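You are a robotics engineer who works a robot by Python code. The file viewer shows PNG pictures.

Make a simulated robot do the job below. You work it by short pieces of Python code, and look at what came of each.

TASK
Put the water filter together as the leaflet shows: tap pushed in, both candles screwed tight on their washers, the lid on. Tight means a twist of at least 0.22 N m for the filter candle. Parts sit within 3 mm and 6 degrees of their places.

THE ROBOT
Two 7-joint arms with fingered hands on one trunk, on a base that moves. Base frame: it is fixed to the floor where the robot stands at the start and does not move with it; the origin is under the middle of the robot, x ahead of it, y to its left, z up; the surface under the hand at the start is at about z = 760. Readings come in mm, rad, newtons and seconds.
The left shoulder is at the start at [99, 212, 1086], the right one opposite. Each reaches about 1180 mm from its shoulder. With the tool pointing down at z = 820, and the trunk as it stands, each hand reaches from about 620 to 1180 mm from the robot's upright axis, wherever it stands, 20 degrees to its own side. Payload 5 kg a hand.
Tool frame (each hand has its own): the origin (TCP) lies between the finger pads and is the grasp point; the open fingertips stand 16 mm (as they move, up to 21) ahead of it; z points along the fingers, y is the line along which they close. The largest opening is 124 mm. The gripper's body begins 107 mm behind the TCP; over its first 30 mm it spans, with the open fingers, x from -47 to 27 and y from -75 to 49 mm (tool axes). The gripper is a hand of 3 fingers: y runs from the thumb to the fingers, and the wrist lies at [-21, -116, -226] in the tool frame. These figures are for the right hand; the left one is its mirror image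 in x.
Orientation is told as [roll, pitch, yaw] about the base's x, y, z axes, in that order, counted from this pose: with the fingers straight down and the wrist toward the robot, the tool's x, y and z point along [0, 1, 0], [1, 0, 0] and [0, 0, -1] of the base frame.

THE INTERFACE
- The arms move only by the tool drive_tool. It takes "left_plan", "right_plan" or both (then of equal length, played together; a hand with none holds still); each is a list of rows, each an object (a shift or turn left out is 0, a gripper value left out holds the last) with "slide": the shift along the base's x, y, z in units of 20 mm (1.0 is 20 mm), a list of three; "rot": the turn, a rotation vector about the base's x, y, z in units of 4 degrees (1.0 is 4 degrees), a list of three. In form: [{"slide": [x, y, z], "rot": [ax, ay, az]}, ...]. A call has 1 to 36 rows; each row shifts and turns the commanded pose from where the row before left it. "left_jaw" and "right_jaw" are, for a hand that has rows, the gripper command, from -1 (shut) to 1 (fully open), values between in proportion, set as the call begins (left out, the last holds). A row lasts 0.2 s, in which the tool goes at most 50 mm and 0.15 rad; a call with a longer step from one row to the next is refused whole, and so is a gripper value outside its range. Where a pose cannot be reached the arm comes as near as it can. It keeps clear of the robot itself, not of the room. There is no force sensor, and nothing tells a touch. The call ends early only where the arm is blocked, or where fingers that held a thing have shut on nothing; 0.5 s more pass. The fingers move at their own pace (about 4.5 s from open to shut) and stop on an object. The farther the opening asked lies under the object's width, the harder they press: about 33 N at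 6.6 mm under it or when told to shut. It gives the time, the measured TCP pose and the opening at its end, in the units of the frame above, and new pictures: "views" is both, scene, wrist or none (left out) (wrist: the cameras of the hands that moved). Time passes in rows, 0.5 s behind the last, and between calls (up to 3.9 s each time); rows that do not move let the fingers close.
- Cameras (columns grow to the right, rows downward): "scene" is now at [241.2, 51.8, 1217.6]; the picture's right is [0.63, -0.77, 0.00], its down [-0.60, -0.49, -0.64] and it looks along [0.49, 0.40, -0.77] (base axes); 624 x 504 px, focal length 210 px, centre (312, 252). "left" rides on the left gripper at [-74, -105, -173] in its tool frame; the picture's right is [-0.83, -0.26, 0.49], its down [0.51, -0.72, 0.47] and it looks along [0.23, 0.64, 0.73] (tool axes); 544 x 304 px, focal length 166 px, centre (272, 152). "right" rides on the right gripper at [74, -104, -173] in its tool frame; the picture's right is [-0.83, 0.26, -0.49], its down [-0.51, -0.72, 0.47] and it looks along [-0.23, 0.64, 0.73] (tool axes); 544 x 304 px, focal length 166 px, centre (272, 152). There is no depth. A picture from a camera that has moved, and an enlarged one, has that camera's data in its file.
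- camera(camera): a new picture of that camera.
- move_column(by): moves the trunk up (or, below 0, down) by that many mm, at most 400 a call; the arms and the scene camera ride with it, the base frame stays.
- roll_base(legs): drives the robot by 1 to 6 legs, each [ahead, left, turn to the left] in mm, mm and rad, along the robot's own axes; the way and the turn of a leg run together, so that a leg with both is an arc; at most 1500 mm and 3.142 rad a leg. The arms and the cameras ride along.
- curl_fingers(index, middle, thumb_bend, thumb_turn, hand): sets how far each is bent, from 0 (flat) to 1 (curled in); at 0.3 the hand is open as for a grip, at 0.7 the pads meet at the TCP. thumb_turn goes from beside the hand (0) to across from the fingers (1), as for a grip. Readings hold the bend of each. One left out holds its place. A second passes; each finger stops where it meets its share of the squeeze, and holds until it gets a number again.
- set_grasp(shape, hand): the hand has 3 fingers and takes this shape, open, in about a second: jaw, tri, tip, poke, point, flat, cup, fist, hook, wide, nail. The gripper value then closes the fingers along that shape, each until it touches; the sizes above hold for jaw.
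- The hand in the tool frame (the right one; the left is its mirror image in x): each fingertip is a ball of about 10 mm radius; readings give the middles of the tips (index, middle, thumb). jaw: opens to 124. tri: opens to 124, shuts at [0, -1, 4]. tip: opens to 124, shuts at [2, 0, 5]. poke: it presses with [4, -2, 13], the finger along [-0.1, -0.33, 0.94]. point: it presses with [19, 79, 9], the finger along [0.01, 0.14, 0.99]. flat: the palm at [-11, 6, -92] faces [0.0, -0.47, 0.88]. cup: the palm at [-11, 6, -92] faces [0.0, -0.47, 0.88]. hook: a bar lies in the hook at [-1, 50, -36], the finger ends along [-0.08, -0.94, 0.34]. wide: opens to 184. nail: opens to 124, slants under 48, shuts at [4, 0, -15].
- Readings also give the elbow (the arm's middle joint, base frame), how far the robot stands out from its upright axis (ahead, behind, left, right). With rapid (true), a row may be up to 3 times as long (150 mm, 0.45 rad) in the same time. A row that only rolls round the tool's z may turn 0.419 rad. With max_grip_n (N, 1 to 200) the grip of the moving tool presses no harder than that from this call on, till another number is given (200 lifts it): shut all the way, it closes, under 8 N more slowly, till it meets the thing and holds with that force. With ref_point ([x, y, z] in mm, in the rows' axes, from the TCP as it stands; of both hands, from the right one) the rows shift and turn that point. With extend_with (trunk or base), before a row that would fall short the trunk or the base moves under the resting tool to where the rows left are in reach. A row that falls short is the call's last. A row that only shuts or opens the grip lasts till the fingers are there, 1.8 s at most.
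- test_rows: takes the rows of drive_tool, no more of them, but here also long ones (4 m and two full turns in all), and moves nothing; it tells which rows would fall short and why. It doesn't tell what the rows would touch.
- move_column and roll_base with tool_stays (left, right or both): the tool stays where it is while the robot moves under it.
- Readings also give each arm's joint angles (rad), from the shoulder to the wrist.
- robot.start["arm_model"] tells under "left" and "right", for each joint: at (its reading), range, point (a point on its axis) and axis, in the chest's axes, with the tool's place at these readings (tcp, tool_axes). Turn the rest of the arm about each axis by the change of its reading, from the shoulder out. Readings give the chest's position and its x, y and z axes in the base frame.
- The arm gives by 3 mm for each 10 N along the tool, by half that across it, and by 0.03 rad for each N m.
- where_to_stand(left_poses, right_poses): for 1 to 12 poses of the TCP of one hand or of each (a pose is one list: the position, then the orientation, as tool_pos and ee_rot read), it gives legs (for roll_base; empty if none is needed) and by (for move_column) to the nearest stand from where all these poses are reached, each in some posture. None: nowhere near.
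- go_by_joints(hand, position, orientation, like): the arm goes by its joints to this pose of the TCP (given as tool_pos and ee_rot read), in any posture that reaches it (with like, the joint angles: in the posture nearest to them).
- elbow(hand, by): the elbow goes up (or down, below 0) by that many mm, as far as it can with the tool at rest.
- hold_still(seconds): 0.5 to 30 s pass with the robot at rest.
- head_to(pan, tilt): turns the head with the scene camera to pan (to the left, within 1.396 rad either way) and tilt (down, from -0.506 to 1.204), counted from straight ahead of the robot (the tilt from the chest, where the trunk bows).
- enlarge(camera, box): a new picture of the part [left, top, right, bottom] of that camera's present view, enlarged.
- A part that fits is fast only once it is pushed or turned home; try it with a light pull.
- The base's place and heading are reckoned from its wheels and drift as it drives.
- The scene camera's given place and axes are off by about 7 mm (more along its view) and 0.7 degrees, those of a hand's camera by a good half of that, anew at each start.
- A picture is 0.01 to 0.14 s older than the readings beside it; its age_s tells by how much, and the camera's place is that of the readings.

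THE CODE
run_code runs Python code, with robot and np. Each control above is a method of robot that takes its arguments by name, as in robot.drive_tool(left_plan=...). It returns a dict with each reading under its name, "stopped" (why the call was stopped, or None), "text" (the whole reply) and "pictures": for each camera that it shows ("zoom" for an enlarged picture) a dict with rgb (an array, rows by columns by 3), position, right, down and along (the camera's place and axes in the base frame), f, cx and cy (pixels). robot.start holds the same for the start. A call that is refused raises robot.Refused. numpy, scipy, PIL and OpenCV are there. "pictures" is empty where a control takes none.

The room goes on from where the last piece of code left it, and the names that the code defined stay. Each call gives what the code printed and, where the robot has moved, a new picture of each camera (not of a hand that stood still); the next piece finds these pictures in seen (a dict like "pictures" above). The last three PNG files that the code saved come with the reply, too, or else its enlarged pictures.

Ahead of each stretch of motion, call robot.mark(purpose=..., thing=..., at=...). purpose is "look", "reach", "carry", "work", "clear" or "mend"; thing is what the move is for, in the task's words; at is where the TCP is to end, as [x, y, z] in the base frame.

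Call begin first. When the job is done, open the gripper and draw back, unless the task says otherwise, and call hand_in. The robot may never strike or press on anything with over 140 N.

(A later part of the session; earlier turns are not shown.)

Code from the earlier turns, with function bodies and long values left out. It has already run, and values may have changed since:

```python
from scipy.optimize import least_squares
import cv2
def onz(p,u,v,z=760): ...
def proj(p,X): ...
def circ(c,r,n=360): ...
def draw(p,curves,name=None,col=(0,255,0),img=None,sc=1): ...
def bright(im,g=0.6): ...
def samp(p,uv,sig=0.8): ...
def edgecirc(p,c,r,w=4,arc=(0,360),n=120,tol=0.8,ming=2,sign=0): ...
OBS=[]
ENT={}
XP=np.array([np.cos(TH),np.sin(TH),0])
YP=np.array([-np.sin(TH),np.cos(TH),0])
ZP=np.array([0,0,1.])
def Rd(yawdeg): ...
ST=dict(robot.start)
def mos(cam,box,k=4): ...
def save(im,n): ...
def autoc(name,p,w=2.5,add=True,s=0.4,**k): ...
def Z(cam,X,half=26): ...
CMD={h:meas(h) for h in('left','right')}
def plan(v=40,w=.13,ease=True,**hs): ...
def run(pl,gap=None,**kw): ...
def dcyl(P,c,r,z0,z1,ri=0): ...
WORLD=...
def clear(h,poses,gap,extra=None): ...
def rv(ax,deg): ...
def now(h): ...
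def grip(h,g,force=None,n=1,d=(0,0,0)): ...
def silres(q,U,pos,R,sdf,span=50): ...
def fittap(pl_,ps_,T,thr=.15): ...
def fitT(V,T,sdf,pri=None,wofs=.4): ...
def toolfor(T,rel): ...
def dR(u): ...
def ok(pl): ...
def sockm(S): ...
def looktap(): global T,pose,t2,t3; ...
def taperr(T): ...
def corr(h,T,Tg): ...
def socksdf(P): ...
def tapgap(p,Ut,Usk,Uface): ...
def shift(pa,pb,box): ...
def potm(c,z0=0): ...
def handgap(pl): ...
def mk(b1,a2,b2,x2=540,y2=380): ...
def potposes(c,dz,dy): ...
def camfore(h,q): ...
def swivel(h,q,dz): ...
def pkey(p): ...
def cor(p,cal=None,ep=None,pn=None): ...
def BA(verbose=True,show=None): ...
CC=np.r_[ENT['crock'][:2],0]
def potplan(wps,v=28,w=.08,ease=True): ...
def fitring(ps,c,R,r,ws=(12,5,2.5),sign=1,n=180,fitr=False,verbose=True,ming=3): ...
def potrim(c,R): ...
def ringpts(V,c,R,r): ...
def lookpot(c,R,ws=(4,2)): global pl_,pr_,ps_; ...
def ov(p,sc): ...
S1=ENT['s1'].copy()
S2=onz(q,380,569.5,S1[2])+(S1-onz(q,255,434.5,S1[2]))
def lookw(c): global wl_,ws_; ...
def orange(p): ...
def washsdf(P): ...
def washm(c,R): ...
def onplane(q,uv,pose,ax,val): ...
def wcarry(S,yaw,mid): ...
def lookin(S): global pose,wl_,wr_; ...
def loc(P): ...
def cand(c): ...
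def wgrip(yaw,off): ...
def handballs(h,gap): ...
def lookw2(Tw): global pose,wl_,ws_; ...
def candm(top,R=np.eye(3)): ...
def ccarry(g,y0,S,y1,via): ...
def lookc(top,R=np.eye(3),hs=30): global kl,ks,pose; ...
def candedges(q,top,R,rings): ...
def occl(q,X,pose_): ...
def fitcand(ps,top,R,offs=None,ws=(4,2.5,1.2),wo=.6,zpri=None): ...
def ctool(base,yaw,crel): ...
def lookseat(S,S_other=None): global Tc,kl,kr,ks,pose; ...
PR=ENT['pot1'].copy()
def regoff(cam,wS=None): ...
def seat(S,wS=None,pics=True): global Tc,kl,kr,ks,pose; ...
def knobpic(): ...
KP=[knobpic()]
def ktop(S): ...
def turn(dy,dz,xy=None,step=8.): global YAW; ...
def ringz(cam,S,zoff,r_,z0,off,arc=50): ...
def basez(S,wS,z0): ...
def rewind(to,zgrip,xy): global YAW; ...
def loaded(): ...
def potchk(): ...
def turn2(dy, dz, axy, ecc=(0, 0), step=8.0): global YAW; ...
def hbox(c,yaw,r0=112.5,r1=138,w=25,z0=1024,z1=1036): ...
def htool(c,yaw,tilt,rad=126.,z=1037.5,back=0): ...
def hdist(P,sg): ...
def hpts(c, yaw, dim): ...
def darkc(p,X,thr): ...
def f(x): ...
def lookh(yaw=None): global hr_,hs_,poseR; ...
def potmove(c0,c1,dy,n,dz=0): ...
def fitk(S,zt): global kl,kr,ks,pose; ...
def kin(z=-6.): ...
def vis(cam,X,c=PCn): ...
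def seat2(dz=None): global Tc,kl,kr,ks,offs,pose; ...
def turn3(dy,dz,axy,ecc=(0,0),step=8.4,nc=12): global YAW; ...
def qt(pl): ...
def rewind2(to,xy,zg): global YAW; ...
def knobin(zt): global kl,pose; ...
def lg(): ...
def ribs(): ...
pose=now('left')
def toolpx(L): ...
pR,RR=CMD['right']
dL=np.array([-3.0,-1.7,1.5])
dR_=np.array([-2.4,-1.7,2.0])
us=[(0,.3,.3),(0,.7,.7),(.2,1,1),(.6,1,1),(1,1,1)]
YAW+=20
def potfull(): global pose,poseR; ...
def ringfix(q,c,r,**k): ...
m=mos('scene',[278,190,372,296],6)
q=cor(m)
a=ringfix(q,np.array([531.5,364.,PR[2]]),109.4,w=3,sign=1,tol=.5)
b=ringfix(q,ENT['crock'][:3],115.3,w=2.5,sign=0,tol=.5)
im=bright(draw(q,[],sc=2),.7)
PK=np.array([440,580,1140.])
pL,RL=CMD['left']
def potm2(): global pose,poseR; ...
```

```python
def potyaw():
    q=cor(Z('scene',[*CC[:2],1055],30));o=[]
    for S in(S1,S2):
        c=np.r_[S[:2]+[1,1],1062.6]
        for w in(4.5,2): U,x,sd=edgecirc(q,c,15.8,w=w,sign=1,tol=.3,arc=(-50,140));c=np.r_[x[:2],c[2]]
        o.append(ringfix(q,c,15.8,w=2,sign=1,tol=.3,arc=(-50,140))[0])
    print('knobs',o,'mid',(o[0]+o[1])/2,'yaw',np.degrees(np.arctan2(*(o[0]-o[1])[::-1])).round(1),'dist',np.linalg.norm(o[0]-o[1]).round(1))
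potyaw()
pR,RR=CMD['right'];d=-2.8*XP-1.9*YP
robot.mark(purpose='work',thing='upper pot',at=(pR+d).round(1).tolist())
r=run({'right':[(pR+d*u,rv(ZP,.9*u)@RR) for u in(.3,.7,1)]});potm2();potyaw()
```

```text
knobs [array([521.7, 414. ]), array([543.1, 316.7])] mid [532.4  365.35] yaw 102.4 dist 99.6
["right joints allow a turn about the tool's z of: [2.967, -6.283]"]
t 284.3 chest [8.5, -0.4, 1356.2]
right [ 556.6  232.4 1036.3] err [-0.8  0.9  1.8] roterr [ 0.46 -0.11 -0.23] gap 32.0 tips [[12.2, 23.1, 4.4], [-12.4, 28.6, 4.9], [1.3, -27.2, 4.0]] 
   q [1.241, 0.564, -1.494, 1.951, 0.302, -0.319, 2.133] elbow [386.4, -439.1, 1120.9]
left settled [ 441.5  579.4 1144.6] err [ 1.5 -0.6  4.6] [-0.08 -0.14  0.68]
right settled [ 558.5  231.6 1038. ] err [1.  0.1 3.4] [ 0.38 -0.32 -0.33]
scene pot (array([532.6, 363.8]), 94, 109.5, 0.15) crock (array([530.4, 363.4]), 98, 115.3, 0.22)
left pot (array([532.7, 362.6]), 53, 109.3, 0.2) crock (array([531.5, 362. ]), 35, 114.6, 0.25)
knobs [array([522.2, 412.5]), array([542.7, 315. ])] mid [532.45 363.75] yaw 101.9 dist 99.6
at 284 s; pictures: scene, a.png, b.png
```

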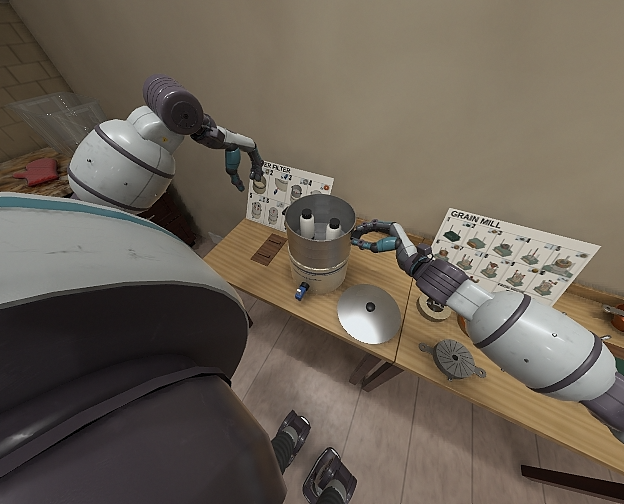

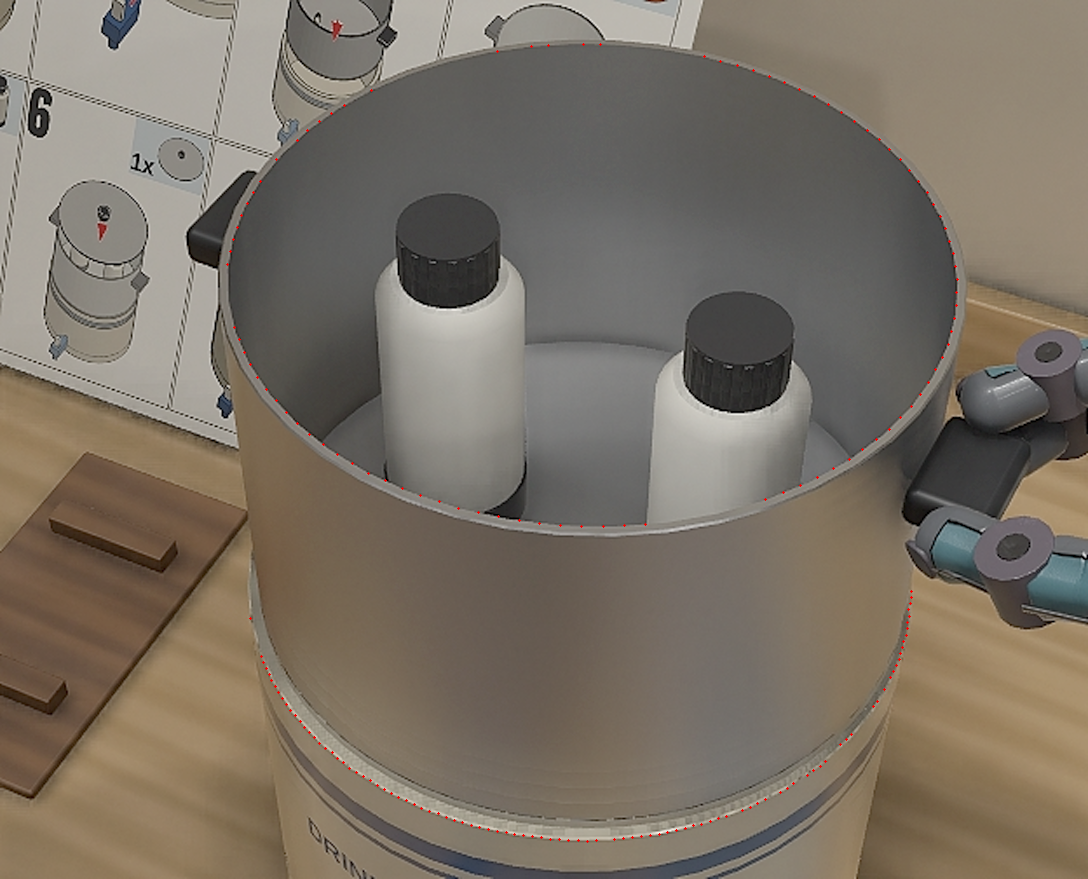

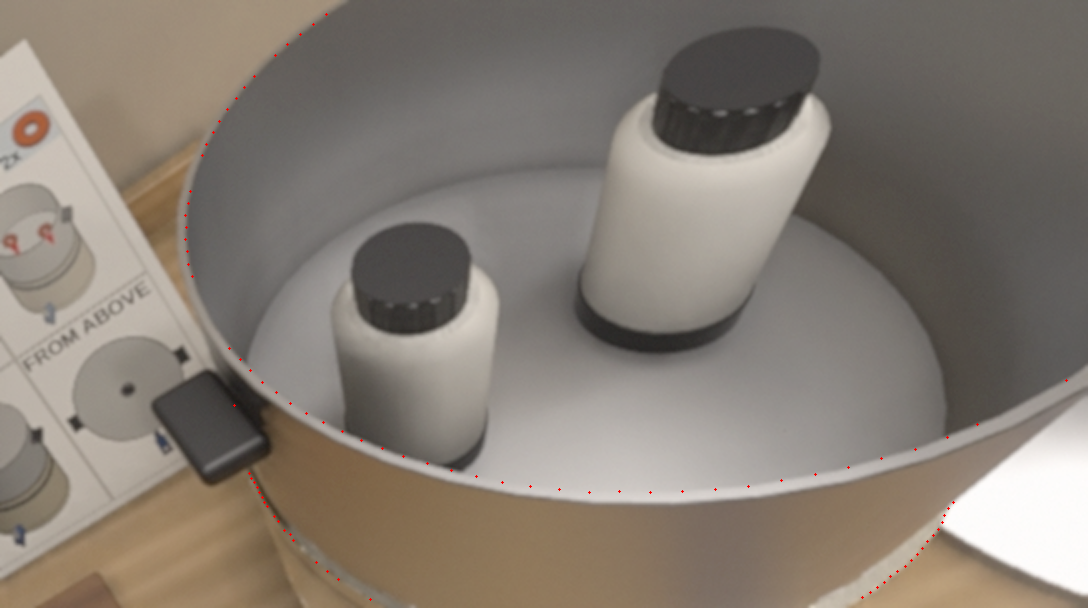

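```python
pR,RR=CMD['right'];Hc=pR+RR@np.array([0,0,4.]);Hc[2]=0
ps=potmove(Hc,Hc+1.0*XP,5.0,4);robot.mark(purpose='work',thing='upper pot',at=ps[-1][0].round(1).tolist())
r=run({'right':ps},max_grip_n=28);potm2();potyaw()
```

```text
["right joints allow a turn about the tool's z of: [2.967, -6.283]"]
t 286.7 chest [8.6, -1.2, 1356.2]
right [ 558.2  232.  1037.1] err [-0.5  0.1  2.6] roterr [ 0.34  0.12 -0.25] gap 30.8 tips [[12.5, 24.2, 4.8], [-11.9, 28.2, 4.7], [-0.6, -28.2, 3.7]] 
   q [1.358, 0.559, -1.606, 1.901, 0.398, -0.194, 2.108] elbow [410.1, -435.6, 1169.4]
left settled [ 441.4  578.4 1144.1] err [ 1.4 -1.6  4.1] [-0.01 -0.02  0.62]
right settled [ 560.9  232.3 1037.8] err [2.2 0.5 3.2] [ 0.21  0.04 -0.35]
scene pot (array([532.6, 363.8]), 92, 109.5, 0.16) crock (array([530.5, 363.6]), 92, 115.1, 0.22)
left pot (array([531.4, 362.3]), 58, 108.6, 0.36) crock (array([530.7, 361.9]), 31, 114.5, 0.25)
knobs [array([522.3, 412.5]), array([542.7, 315. ])] mid [532.5  363.75] yaw 101.8 dist 99.6
at 287 s; pictures: scene, right, a.png, b.png
```

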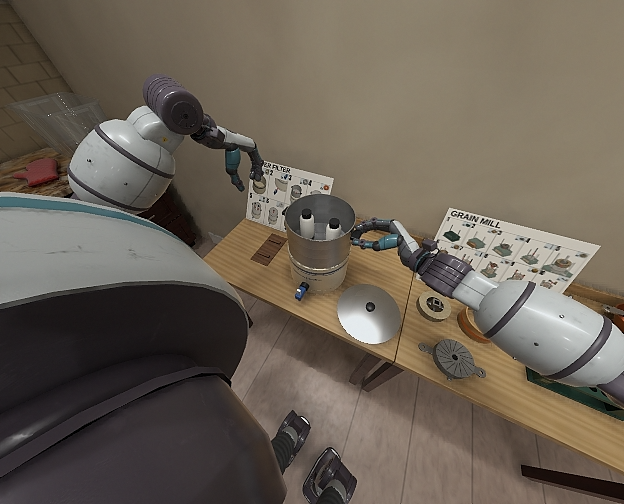

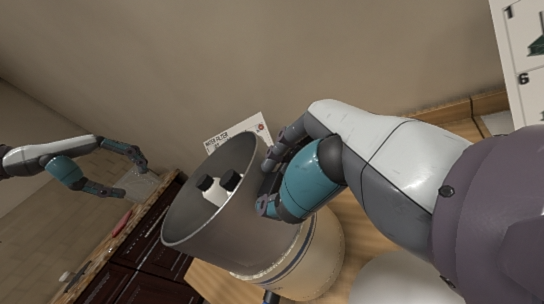

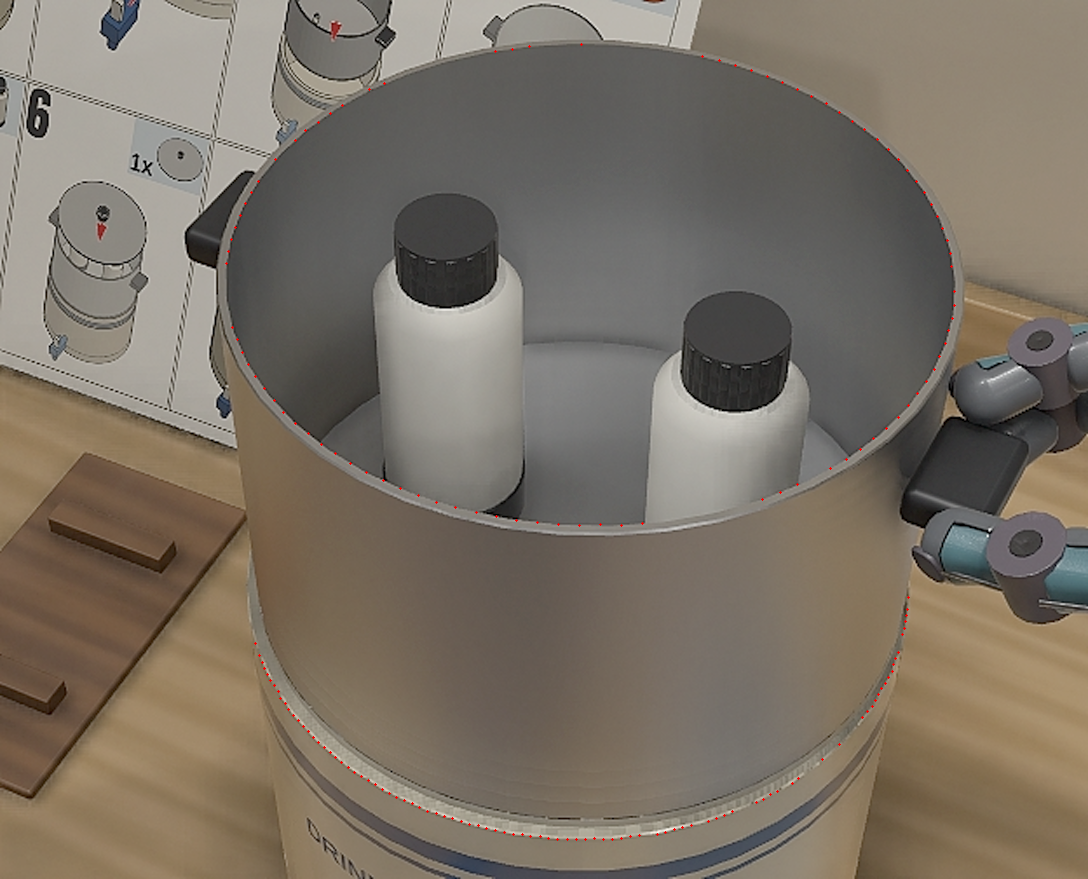

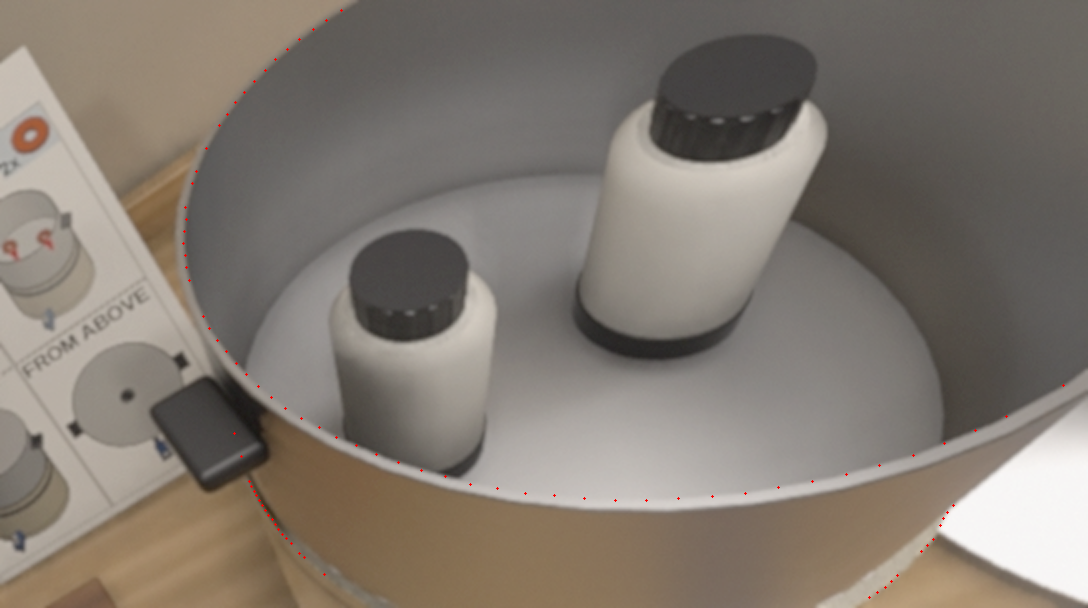

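```python
def seam(cams=('scene','right','left'),c=np.array([530.5,363.3]),z=930.6):
    rows=[]
    for cam in cams:
        uv=proj(cor(Z(cam,np.r_[c,z],100)),circ(np.r_[c,z],124));box=[*(uv.min(0)-2),*(uv.max(0)+2)];q=cor(mos(cam,box,6 if cam=='scene' else 4))
        t=np.radians(np.linspace(70,340,1080));rr=np.linspace(104,122,216)
        X=np.stack([c[0]+rr[:,None]*np.cos(t),c[1]+rr[:,None]*np.sin(t),np.full((216,1080),z)],-1);im=bright(np.clip(samp(q,proj(q,X),.5),0,255).astype(np.uint8),.7).copy()
        for a in range(90,340,30): cv2.putText(im,str(a),((a-70)*4-12,12),0,.4,(0,255,0),1)
        for r_ in range(106,122,2): cv2.line(im,(0,(r_-104)*12),(14,(r_-104)*12),(0,255,0));cv2.putText(im,str(r_),(16,(r_-104)*12+4),0,.35,(0,255,0),1)
        rows.append(im)
    save(np.vstack(rows),'a')
seam()
```

```text
at 287 s; pictures: a.png
```

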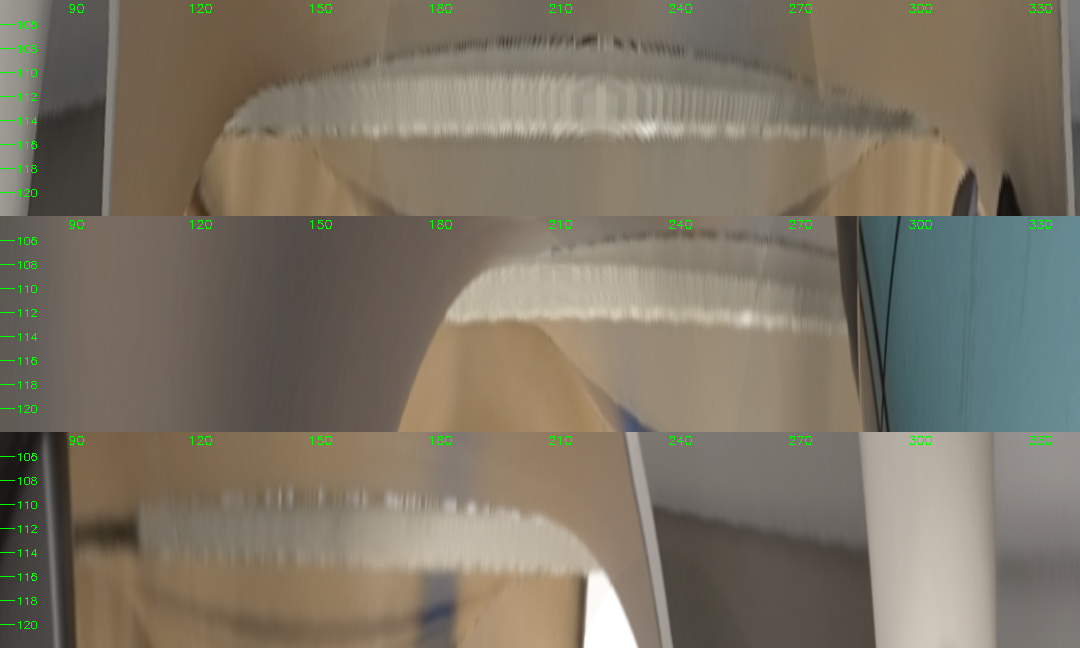

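```python
pL,RL=CMD['left'];g=np.array([518.4,412.7,1054.5]);Rg=Rd(13)
WORLD['cA']=lambda P:np.minimum(dcyl(P,np.array([522.3,412.5,0]),24,938,1044),dcyl(P,np.array([522.3,412.5,0]),16,938,1062.5))
pl=plan(v=40,left=[([495,460,1128],Rd(12)),(g+[0,1,36],Rg),(g,Rg)]);tq=qt(pl);print(tq);clear('left',[(p+[0,0,3],R) for p,R in pl['left']],44);print(np.array([p for p,R in pl['left']]).round())
if 'every' in tq:
    robot.mark(purpose='mend',thing='upper pot',at=(g-10*XP).round(1).tolist())
    r=run(pl);o=knobin(1062.6)
```

```text
every row is in reach
left clearance {'cA': (-1, 'row', 7, 'ball', 0), 'pot': (17, 'row', 7, 'ball', 8)}
[[ 447.  564. 1140.]
 [ 462.  531. 1138.]
 [ 477.  499. 1135.]
 [ 492.  467. 1129.]
 [ 507.  437. 1118.]
 [ 518.  414. 1094.]
 [ 518.  413. 1067.]
 [ 518.  413. 1055.]]
["left joints allow a turn about the tool's z of: [0.698, -5.411]"]
t 289.1 chest [7.2, -0.9, 1357.4]
left [ 519.3  410.2 1060.1] err [ 0.9 -2.5  5.6] roterr [ 0.05 -0.22  0.75] gap 44.0 tips [[-11.8, 31.7, 4.6], [12.0, 32.3, 5.1], [-0.5, -32.8, 4.1]] 
   q [-0.138, 1.634, 0.157, 2.342, -2.3, 1.1, -1.894] elbow [73.2, 688.3, 1374.9]
left settled [ 518.3  409.9 1061.5] err [-0.1 -2.8  7. ] [ 0.08 -0.1   0.69]
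knob 44 [521.2 410.3  16.3] in tool [-0.3  3.  -1.1]
at 289 s; pictures: scene, left, k.png
```

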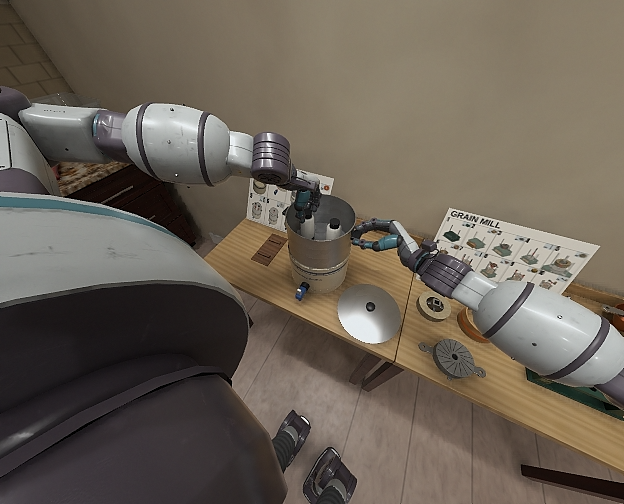

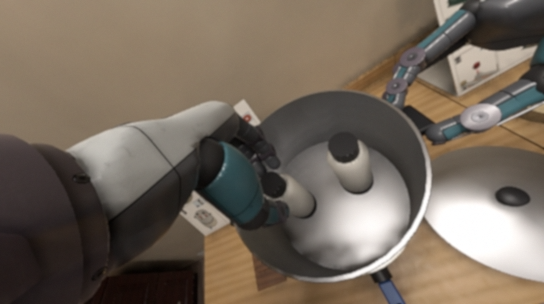

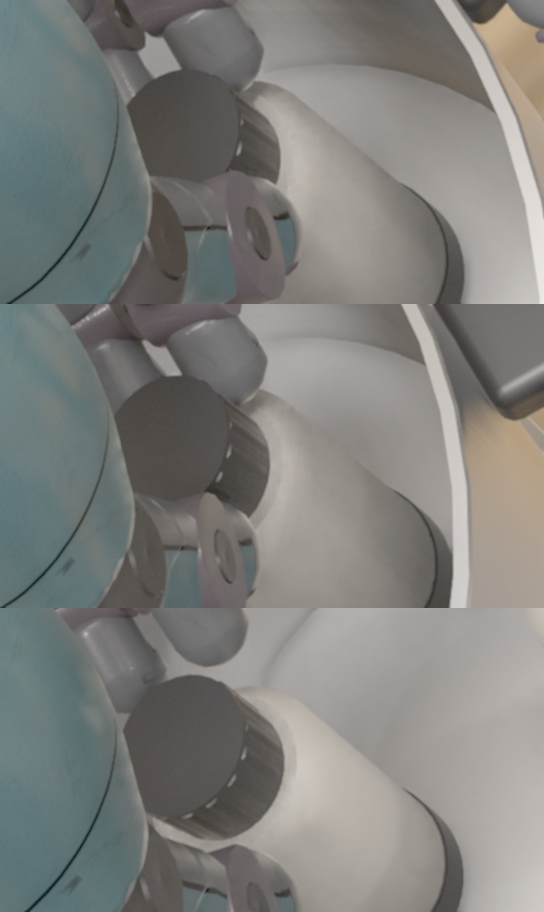

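```python
pR,RR=CMD['right'];pL,RL=CMD['left']
r=run({'left':[(pL-a*XP+[0,0,-4*min(1,a/5)],RL) for a in(3,6,8,10,11.5)],'right':[(pR+b*XP,RR) for b in(0,0,1.2,2.4,3.2)]})
def potm3():
    q=cor(Z('scene',[*CC[:2],1000],52));a=ringfix(q,np.array([531.,363.3,PR[2]]),109.4,w=4,sign=1,tol=.5);b=ringfix(q,ENT['crock'][:3],115.3,w=3.5,sign=0,tol=.5,arc=(140,310));print('pot',a[:4],'crock',b[:4])
    im=bright(draw(q,[],sc=1.5),.7)
    for u in list(a[4])+list(b[4]): cv2.circle(im,tuple(np.round(u*1.5-.5).astype(int)),1,(255,0,0),-1)
    save(im,'a');q=cor(Z('scene',[*CC[:2],1055],30));c=np.r_[S2[:2],1062.6]
    for w in(4.5,2): U,x,sd=edgecirc(q,c,15.8,w=w,sign=1,tol=.3,arc=(-50,140));c=np.r_[x[:2],c[2]]
    k=ringfix(q,c,15.8,w=2,sign=1,tol=.3,arc=(-50,140))[0];print('knob B',k,'yaw',np.degrees(np.arctan2(*(a[0]-k)[::-1])).round(1))
potm3();o=knobin(1062.6)
```

```text
["left joints allow a turn about the tool's z of: [0.698, -5.411]", "right joints allow a turn about the tool's z of: [2.967, -6.283]"]
t 290.6 chest [7.7, -0.6, 1357.3]
left [ 510.3  409.  1056.1] err [ 3.1 -0.9  5.6] roterr [ 0.08 -0.33  0.75] gap 45.3 tips [[-12.1, 32.4, 4.6], [13.0, 33.8, 4.9], [-0.5, -32.8, 4.1]] 
   q [-0.108, 1.546, 0.157, 2.365, -2.323, 1.166, -1.946] elbow [57.9, 690.1, 1336.2]
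right [ 561.4  232.7 1036.7] err [-0.4  0.1  2.2] roterr [ 0.34  0.12 -0.07] gap 32.0 tips [[12.4, 23.3, 5.4], [-12.3, 27.3, 4.9], [-0.8, -28.5, 4.0]] 
   q [1.358, 0.555, -1.613, 1.89, 0.401, -0.182, 2.107] elbow [410.6, -432.2, 1170.1]
pot (array([532.5, 363.9]), 81, 109.5, 0.14) crock (array([530.5, 363.5]), 83, 115.1, 0.23)
knob B [543.1 315.2] yaw 102.3
left settled [ 509.5  406.9 1056.8] err [ 2.3 -3.   6.3] [ 0.04 -0.15  0.55]
knob 14 [508.6 404.4  16.5] in tool [-2.2 -1.4 -5.8]
at 291 s; pictures: scene, left, a.png, k.png
```

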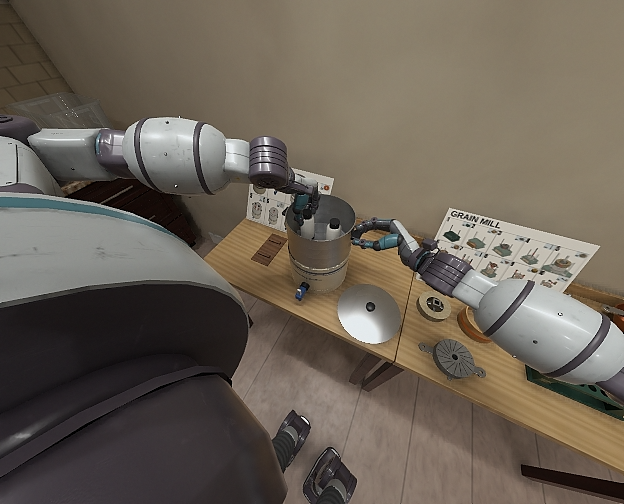

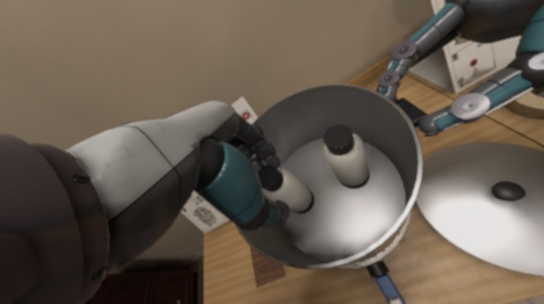

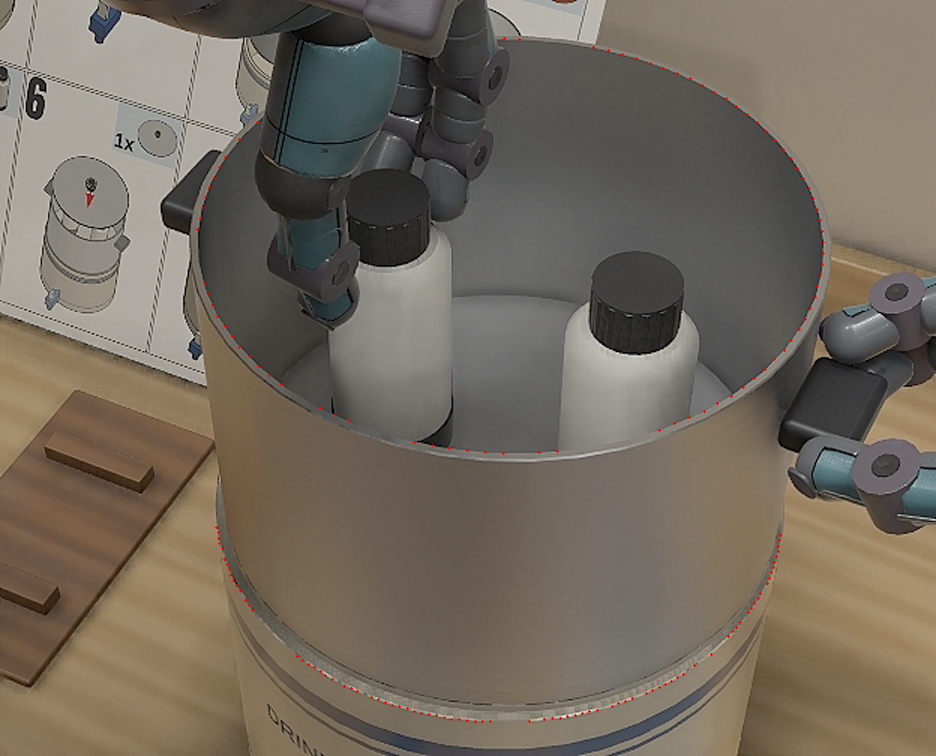

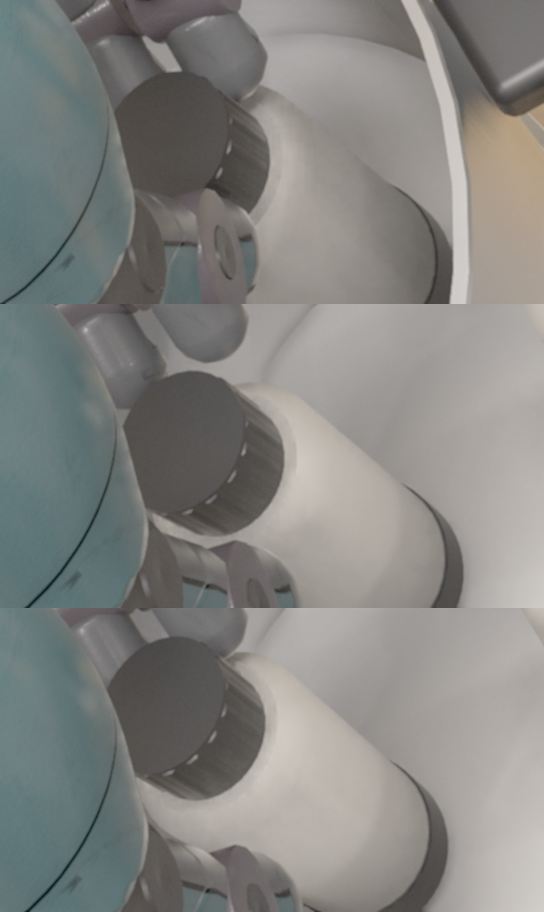

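```python
pR,RR=CMD['right'];pL,RL=CMD['left']
r=run({'left':[(pL-a*XP,RL) for a in(1.5,3,4.2)],'right':[(pR+b*XP,RR) for b in(.4,.8,1.0)]});potm3()
```

```text
["left joints allow a turn about the tool's z of: [0.698, -5.411]", "right joints allow a turn about the tool's z of: [2.967, -6.283]"]
t 291.8 chest [8.3, 0.4, 1355.9]
left [ 505.4  409.  1056.8] err [2.2 0.1 6.3] roterr [ 0.3  -0.28  0.69] gap 44.5 tips [[-13.4, 32.2, 5.7], [12.9, 32.3, 5.1], [-0.5, -32.8, 4.1]] 
   q [-0.133, 1.504, 0.204, 2.377, -2.325, 1.203, -1.976] elbow [50.5, 688.8, 1316.3]
right [ 562.3  232.6 1037.4] err [-0.5 -0.3  2.9] roterr [ 0.38  0.02 -0.02] gap 32.2 tips [[12.4, 23.3, 5.4], [-11.9, 27.8, 5.5], [-0.2, -28.3, 3.7]] 
   q [1.361, 0.555, -1.613, 1.888, 0.403, -0.178, 2.105] elbow [410.0, -433.3, 1167.5]
pot (array([528.7, 362.9]), 83, 109.5, 0.15) crock (array([531.3, 364.1]), 86, 115.8, 0.3)
knob B [541.6 314.8] yaw 105.0
at 292 s; pictures: scene, left, a.png
```

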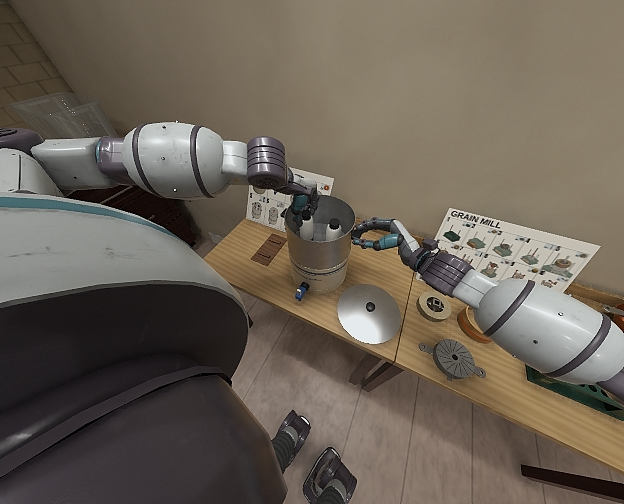

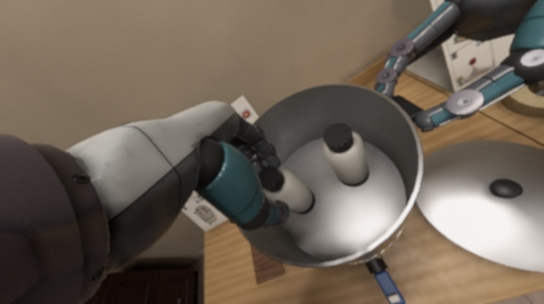

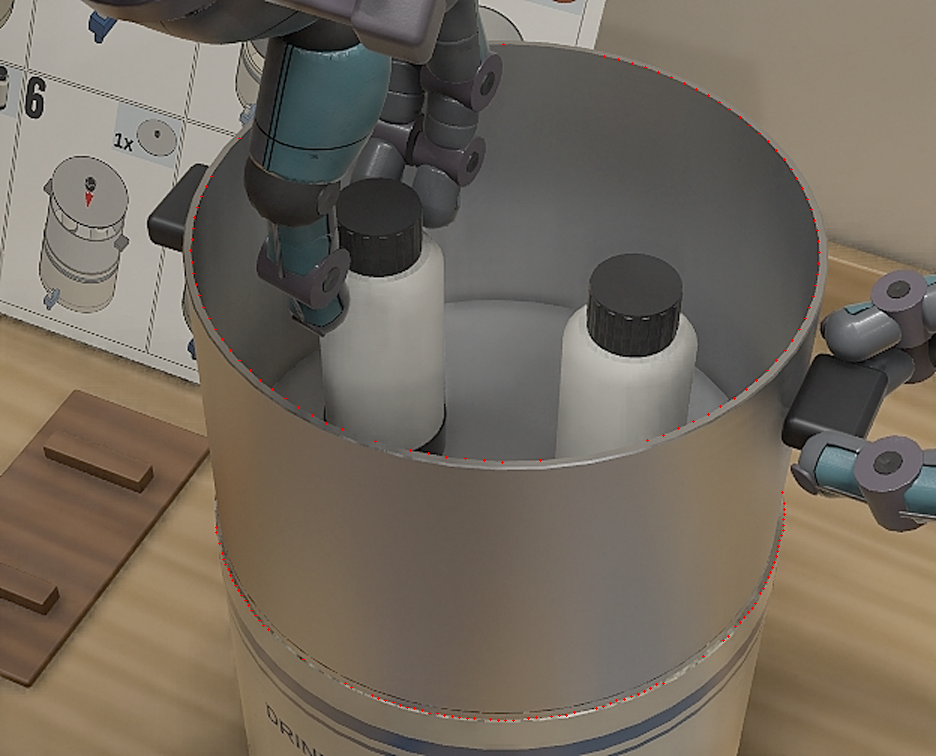

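```python
pose=now('left');c=np.r_[pose[0][:2]+10*XP[:2],1062.6];kl=Z('left',c,40);U,x,sd=edgecirc(cor(kl),c,16,w=4,sign=0,tol=.3);o=pose[1].T@(np.r_[x[:2],c[2]]-pose[0]);print(len(U),o)
pL,RL=CMD['left'];d=RL@np.array([np.clip(o[0]+1.8,-1.5,1.5)*.6,np.clip(o[1],8.5,11)-.2,0])+np.array([2.4,.3,0]);print(d)
robot.mark(purpose='mend',thing='upper pot',at=(pL+d).round(1).tolist())
r=run({'left':[(pL+d*.55,RL),(pL+d,RL)]})
r=grip('left',21,20,n=4);potm3();o=knobin(1062.6)
```

```text
left settled [ 504.3  408.9 1055.6] err [1.1 0.  5.1] [ 0.21 -0.17  0.71]
57 [-2.575  8.912 -6.963]
[10.993  1.807  0.   ]
["left joints allow a turn about the tool's z of: [0.698, -5.411]"]
t 292.7 chest [8.9, -0.0, 1356.8]
left [ 512.5  408.4 1056.7] err [-1.7 -2.3  6.2] roterr [ 0.14 -0.09  0.69] gap 43.0 tips [[-12.1, 31.3, 5.0], [11.4, 31.1, 4.5], [-0.5, -32.8, 4.1]] 
   q [-0.134, 1.597, 0.166, 2.354, -2.309, 1.129, -1.915] elbow [67.2, 690.2, 1356.6]
["left joints allow a turn about the tool's z of: [0.698, -5.411]"]
t 294.7 chest [9.3, 0.2, 1356.8]
left [ 513.4  411.  1056.6] err [-0.8  0.3  6.1] roterr [ 0.26 -0.35  0.69] gap 26.9 tips [[-12.1, 21.2, 5.6], [12.1, 22.4, 3.9], [-0.4, -22.3, 3.0]] 
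   q [-0.134, 1.595, 0.164, 2.356, -2.318, 1.131, -1.911] elbow [68.5, 693.4, 1355.7]
pot (array([528.8, 362.8]), 88, 109.5, 0.15) crock (array([531.5, 364. ]), 85, 115.7, 0.26)
knob B [541.7 314.7] yaw 105.0
left settled [ 513.8  410.4 1054.8] err [-0.3 -0.3  4.3] [ 0.16 -0.09  0.66]
knob 45 [513.3 408.5  15.9] in tool [-1.7 -1.  -7.8]
at 295 s; pictures: scene, left, a.png, k.png
```

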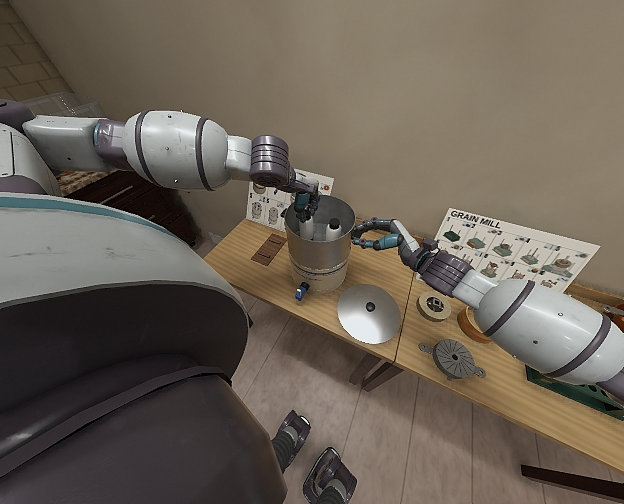

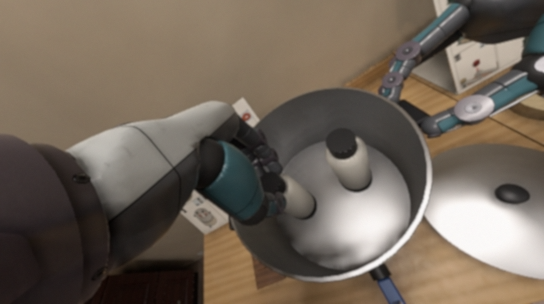

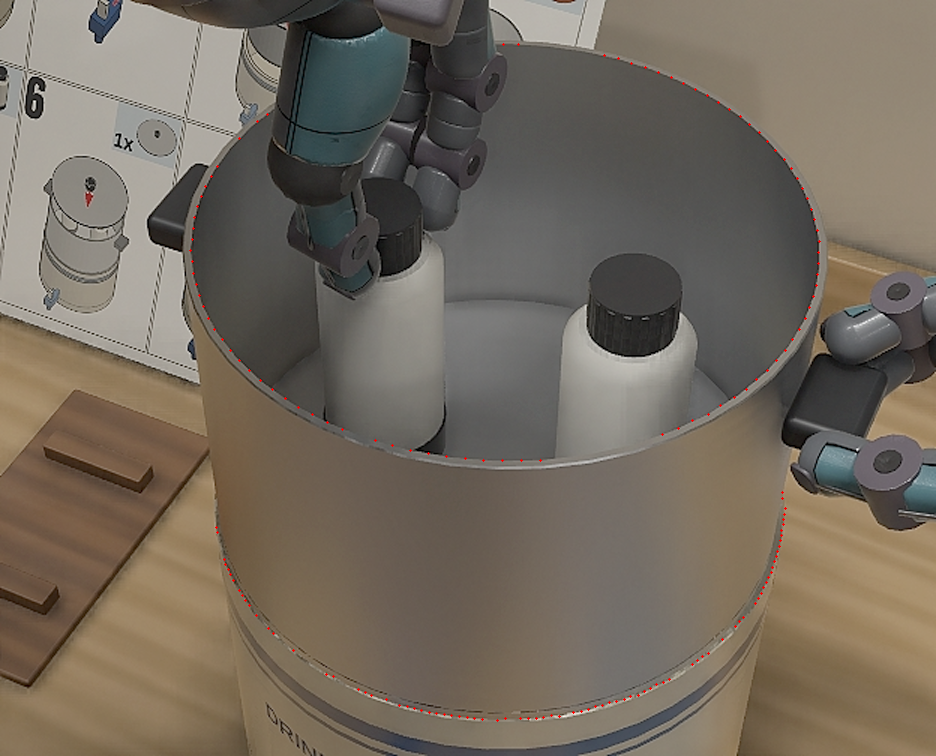

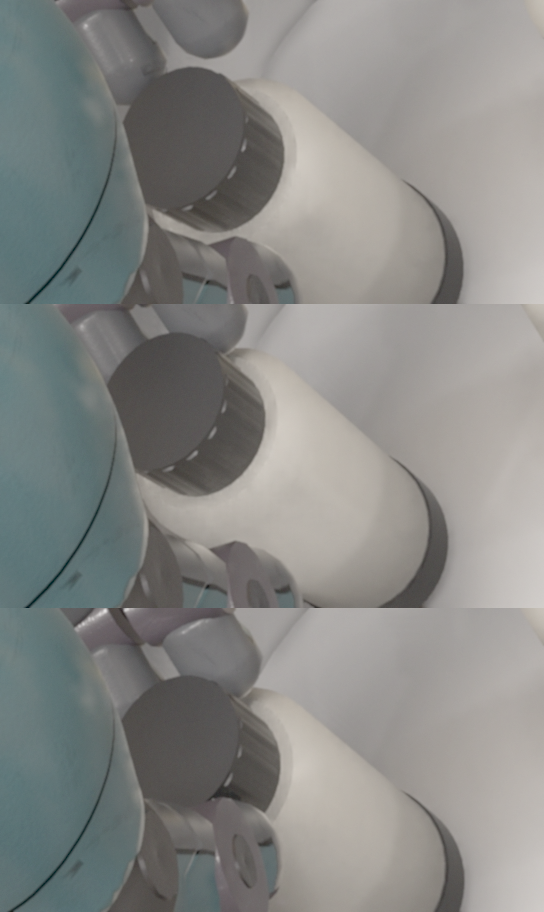

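```python
pL,RL=CMD['left'];r=run({'left':[(pL+a*np.array([1,.1,0]),RL) for a in(1.3,2.6)]});potm3()
```

```text
["left joints allow a turn about the tool's z of: [0.698, -5.411]"]
t 295.6 chest [8.8, -0.2, 1356.8]
left [ 515.7  409.5 1056.7] err [-1.1 -1.4  6.2] roterr [ 0.08 -0.1   0.69] gap 26.5 tips [[-12.3, 18.8, 3.7], [13.4, 21.4, 3.8], [-0.1, -22.6, 2.6]] 
   q [-0.143, 1.618, 0.164, 2.349, -2.313, 1.114, -1.899] elbow [67.6, 688.6, 1365.7]
pot (array([528.9, 362.9]), 86, 109.5, 0.15) crock (array([531.5, 364.1]), 87, 115.7, 0.23)
knob B [541.7 314.8] yaw 104.9
at 296 s; pictures: scene, a.png
```

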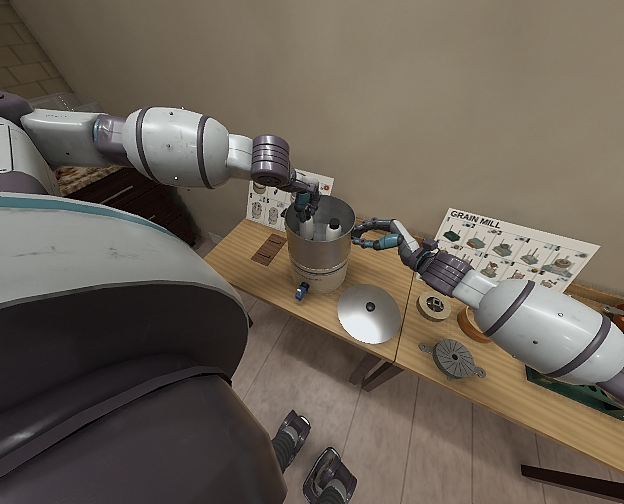

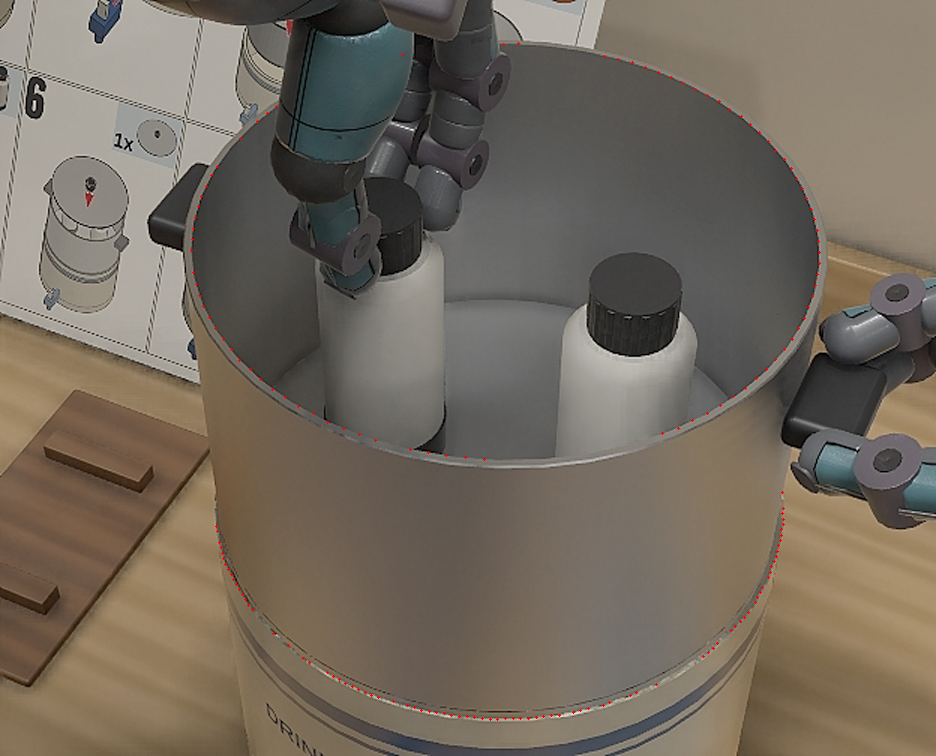

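```python
pL,RL=CMD['left'];r=run({'left':[(pL+a*np.array([1,.1,.3]),RL) for a in(1.0,1.9)]});potm3()
```

```text
["left joints allow a turn about the tool's z of: [0.698, -5.411]"]
t 296.6 chest [8.7, 0.1, 1356.8]
left [ 518.   409.2 1055.9] err [-0.7 -1.9  4.8] roterr [ 0.01 -0.06  0.64] gap 25.7 tips [[-12.3, 18.8, 3.7], [13.7, 21.2, 3.9], [1.6, -22.3, 3.4]] 
   q [-0.15, 1.634, 0.164, 2.346, -2.309, 1.1, -1.888] elbow [72.8, 687.0, 1370.5]
pot (array([530. , 363.3]), 82, 109.5, 0.16) crock (array([530.7, 363.8]), 72, 115.2, 0.27)
knob B [542.4 315.2] yaw 104.5
at 297 s; pictures: scene, a.png
```

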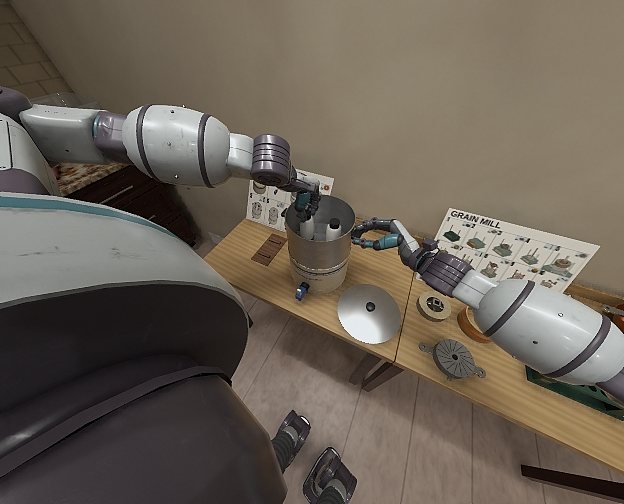

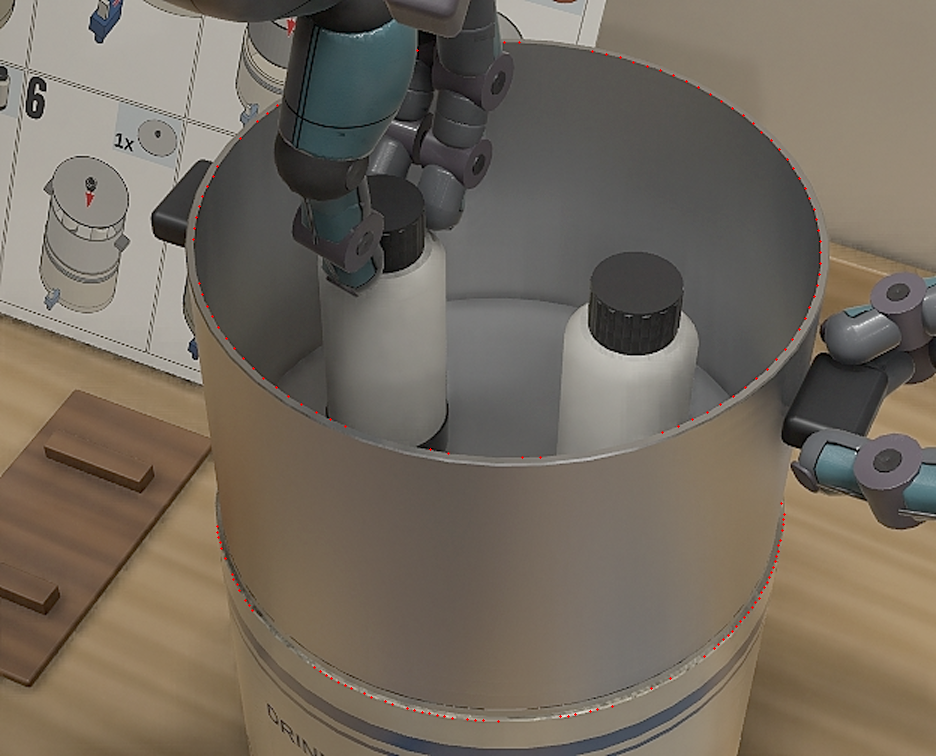

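```python
LC=np.array([502.7,104.5,0]);K0=LC+[0,0,805]
ls_=Z('scene',K0,12);ll_=Z('left',K0,36);lr_=Z('right',LC+[0,0,790],70)
def lidm(c): return [circ(c+[0,0,z],r_) for z,r_ in((812,16),(790,10))]
save(np.vstack([bright(draw(cor(ls_),lidm(LC)),.5),np.pad(bright(draw(cor(ll_),lidm(LC)),.5),((0,0),(0,80),(0,0))),np.pad(bright(draw(cor(lr_),lidm(LC)),.5),((0,0),(0,80),(0,0)))]),'a')
print(len(OBS),[(o['name'],o['p']['cam'],o['p']['position']) for o in OBS if o['name']=='lid'])
```

```text
103 [('lid', 'scene', array([ 241.2,   51.8, 1217.6])), ('lid', 'left', array([ 359.2,  436.9, 1239.9])), ('lid', 'right', array([ 496. ,  103.9, 1200.9])), ('lid', 'scene', array([ 129. ,   51.8, 1506.7])), ('lid', 'right', array([ 495.6,  102.4, 1459.6])), ('lid', 'left', array([ 689.6,  395.7, 1122.6])), ('lid', 'right', array([ 729. ,  -28.5, 1123.8])), ('lid', 'scene', array([ 129.1,   52.1, 1506.4])), ('lid', 'right', array([ 607.9,  140.3, 1447.8]))]
at 297 s; pictures: a.png
```

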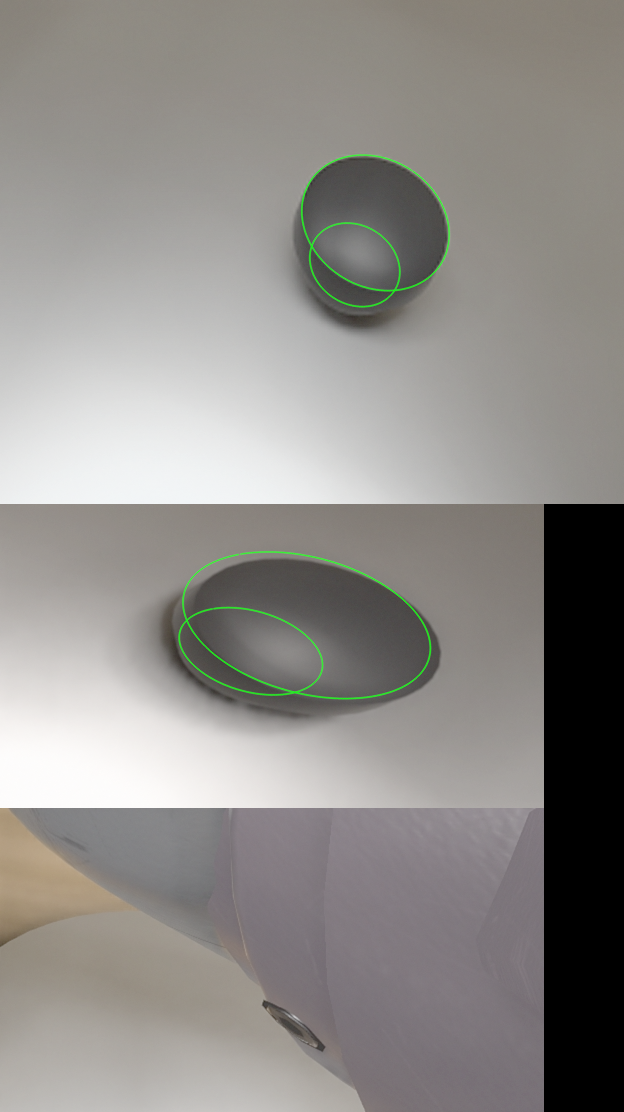

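```python
ims=[]
for o in [o for o in OBS if o['name']=='lid']:
    q=cor(o['p']);d=K0-q['position'];el=np.degrees(np.arcsin(-d[2]/np.linalg.norm(d)))
    if el>60: continue
    a=d/np.linalg.norm(d);rt=np.cross(a,ZP);rt/=np.linalg.norm(rt);dn=np.cross(a,rt);g=np.linspace(-32,32,384)
    X=K0+g[None,:,None]*rt+g[:,None,None]*dn;im=bright(np.clip(samp(o['p'],proj(q,X),.4),0,255).astype(np.uint8),.55).copy()
    for z in range(785,826,5):
        v=int(round(192+((LC+[0,0,z]-K0)@dn)*6));cv2.line(im,(186,v),(198,v),(0,255,0));cv2.putText(im,str(z),(330,v+4),0,.35,(0,255,0),1)
    cv2.putText(im,'%s %.0f'%(q['cam'],el),(4,16),0,.5,(255,255,0),1);ims.append(im)
while len(ims)%2: ims.append(ims[0]*0)
save(np.vstack([np.hstack(ims[i:i+2]) for i in range(0,len(ims),2)]),'a')
```

```text
at 297 s; pictures: a.png
```

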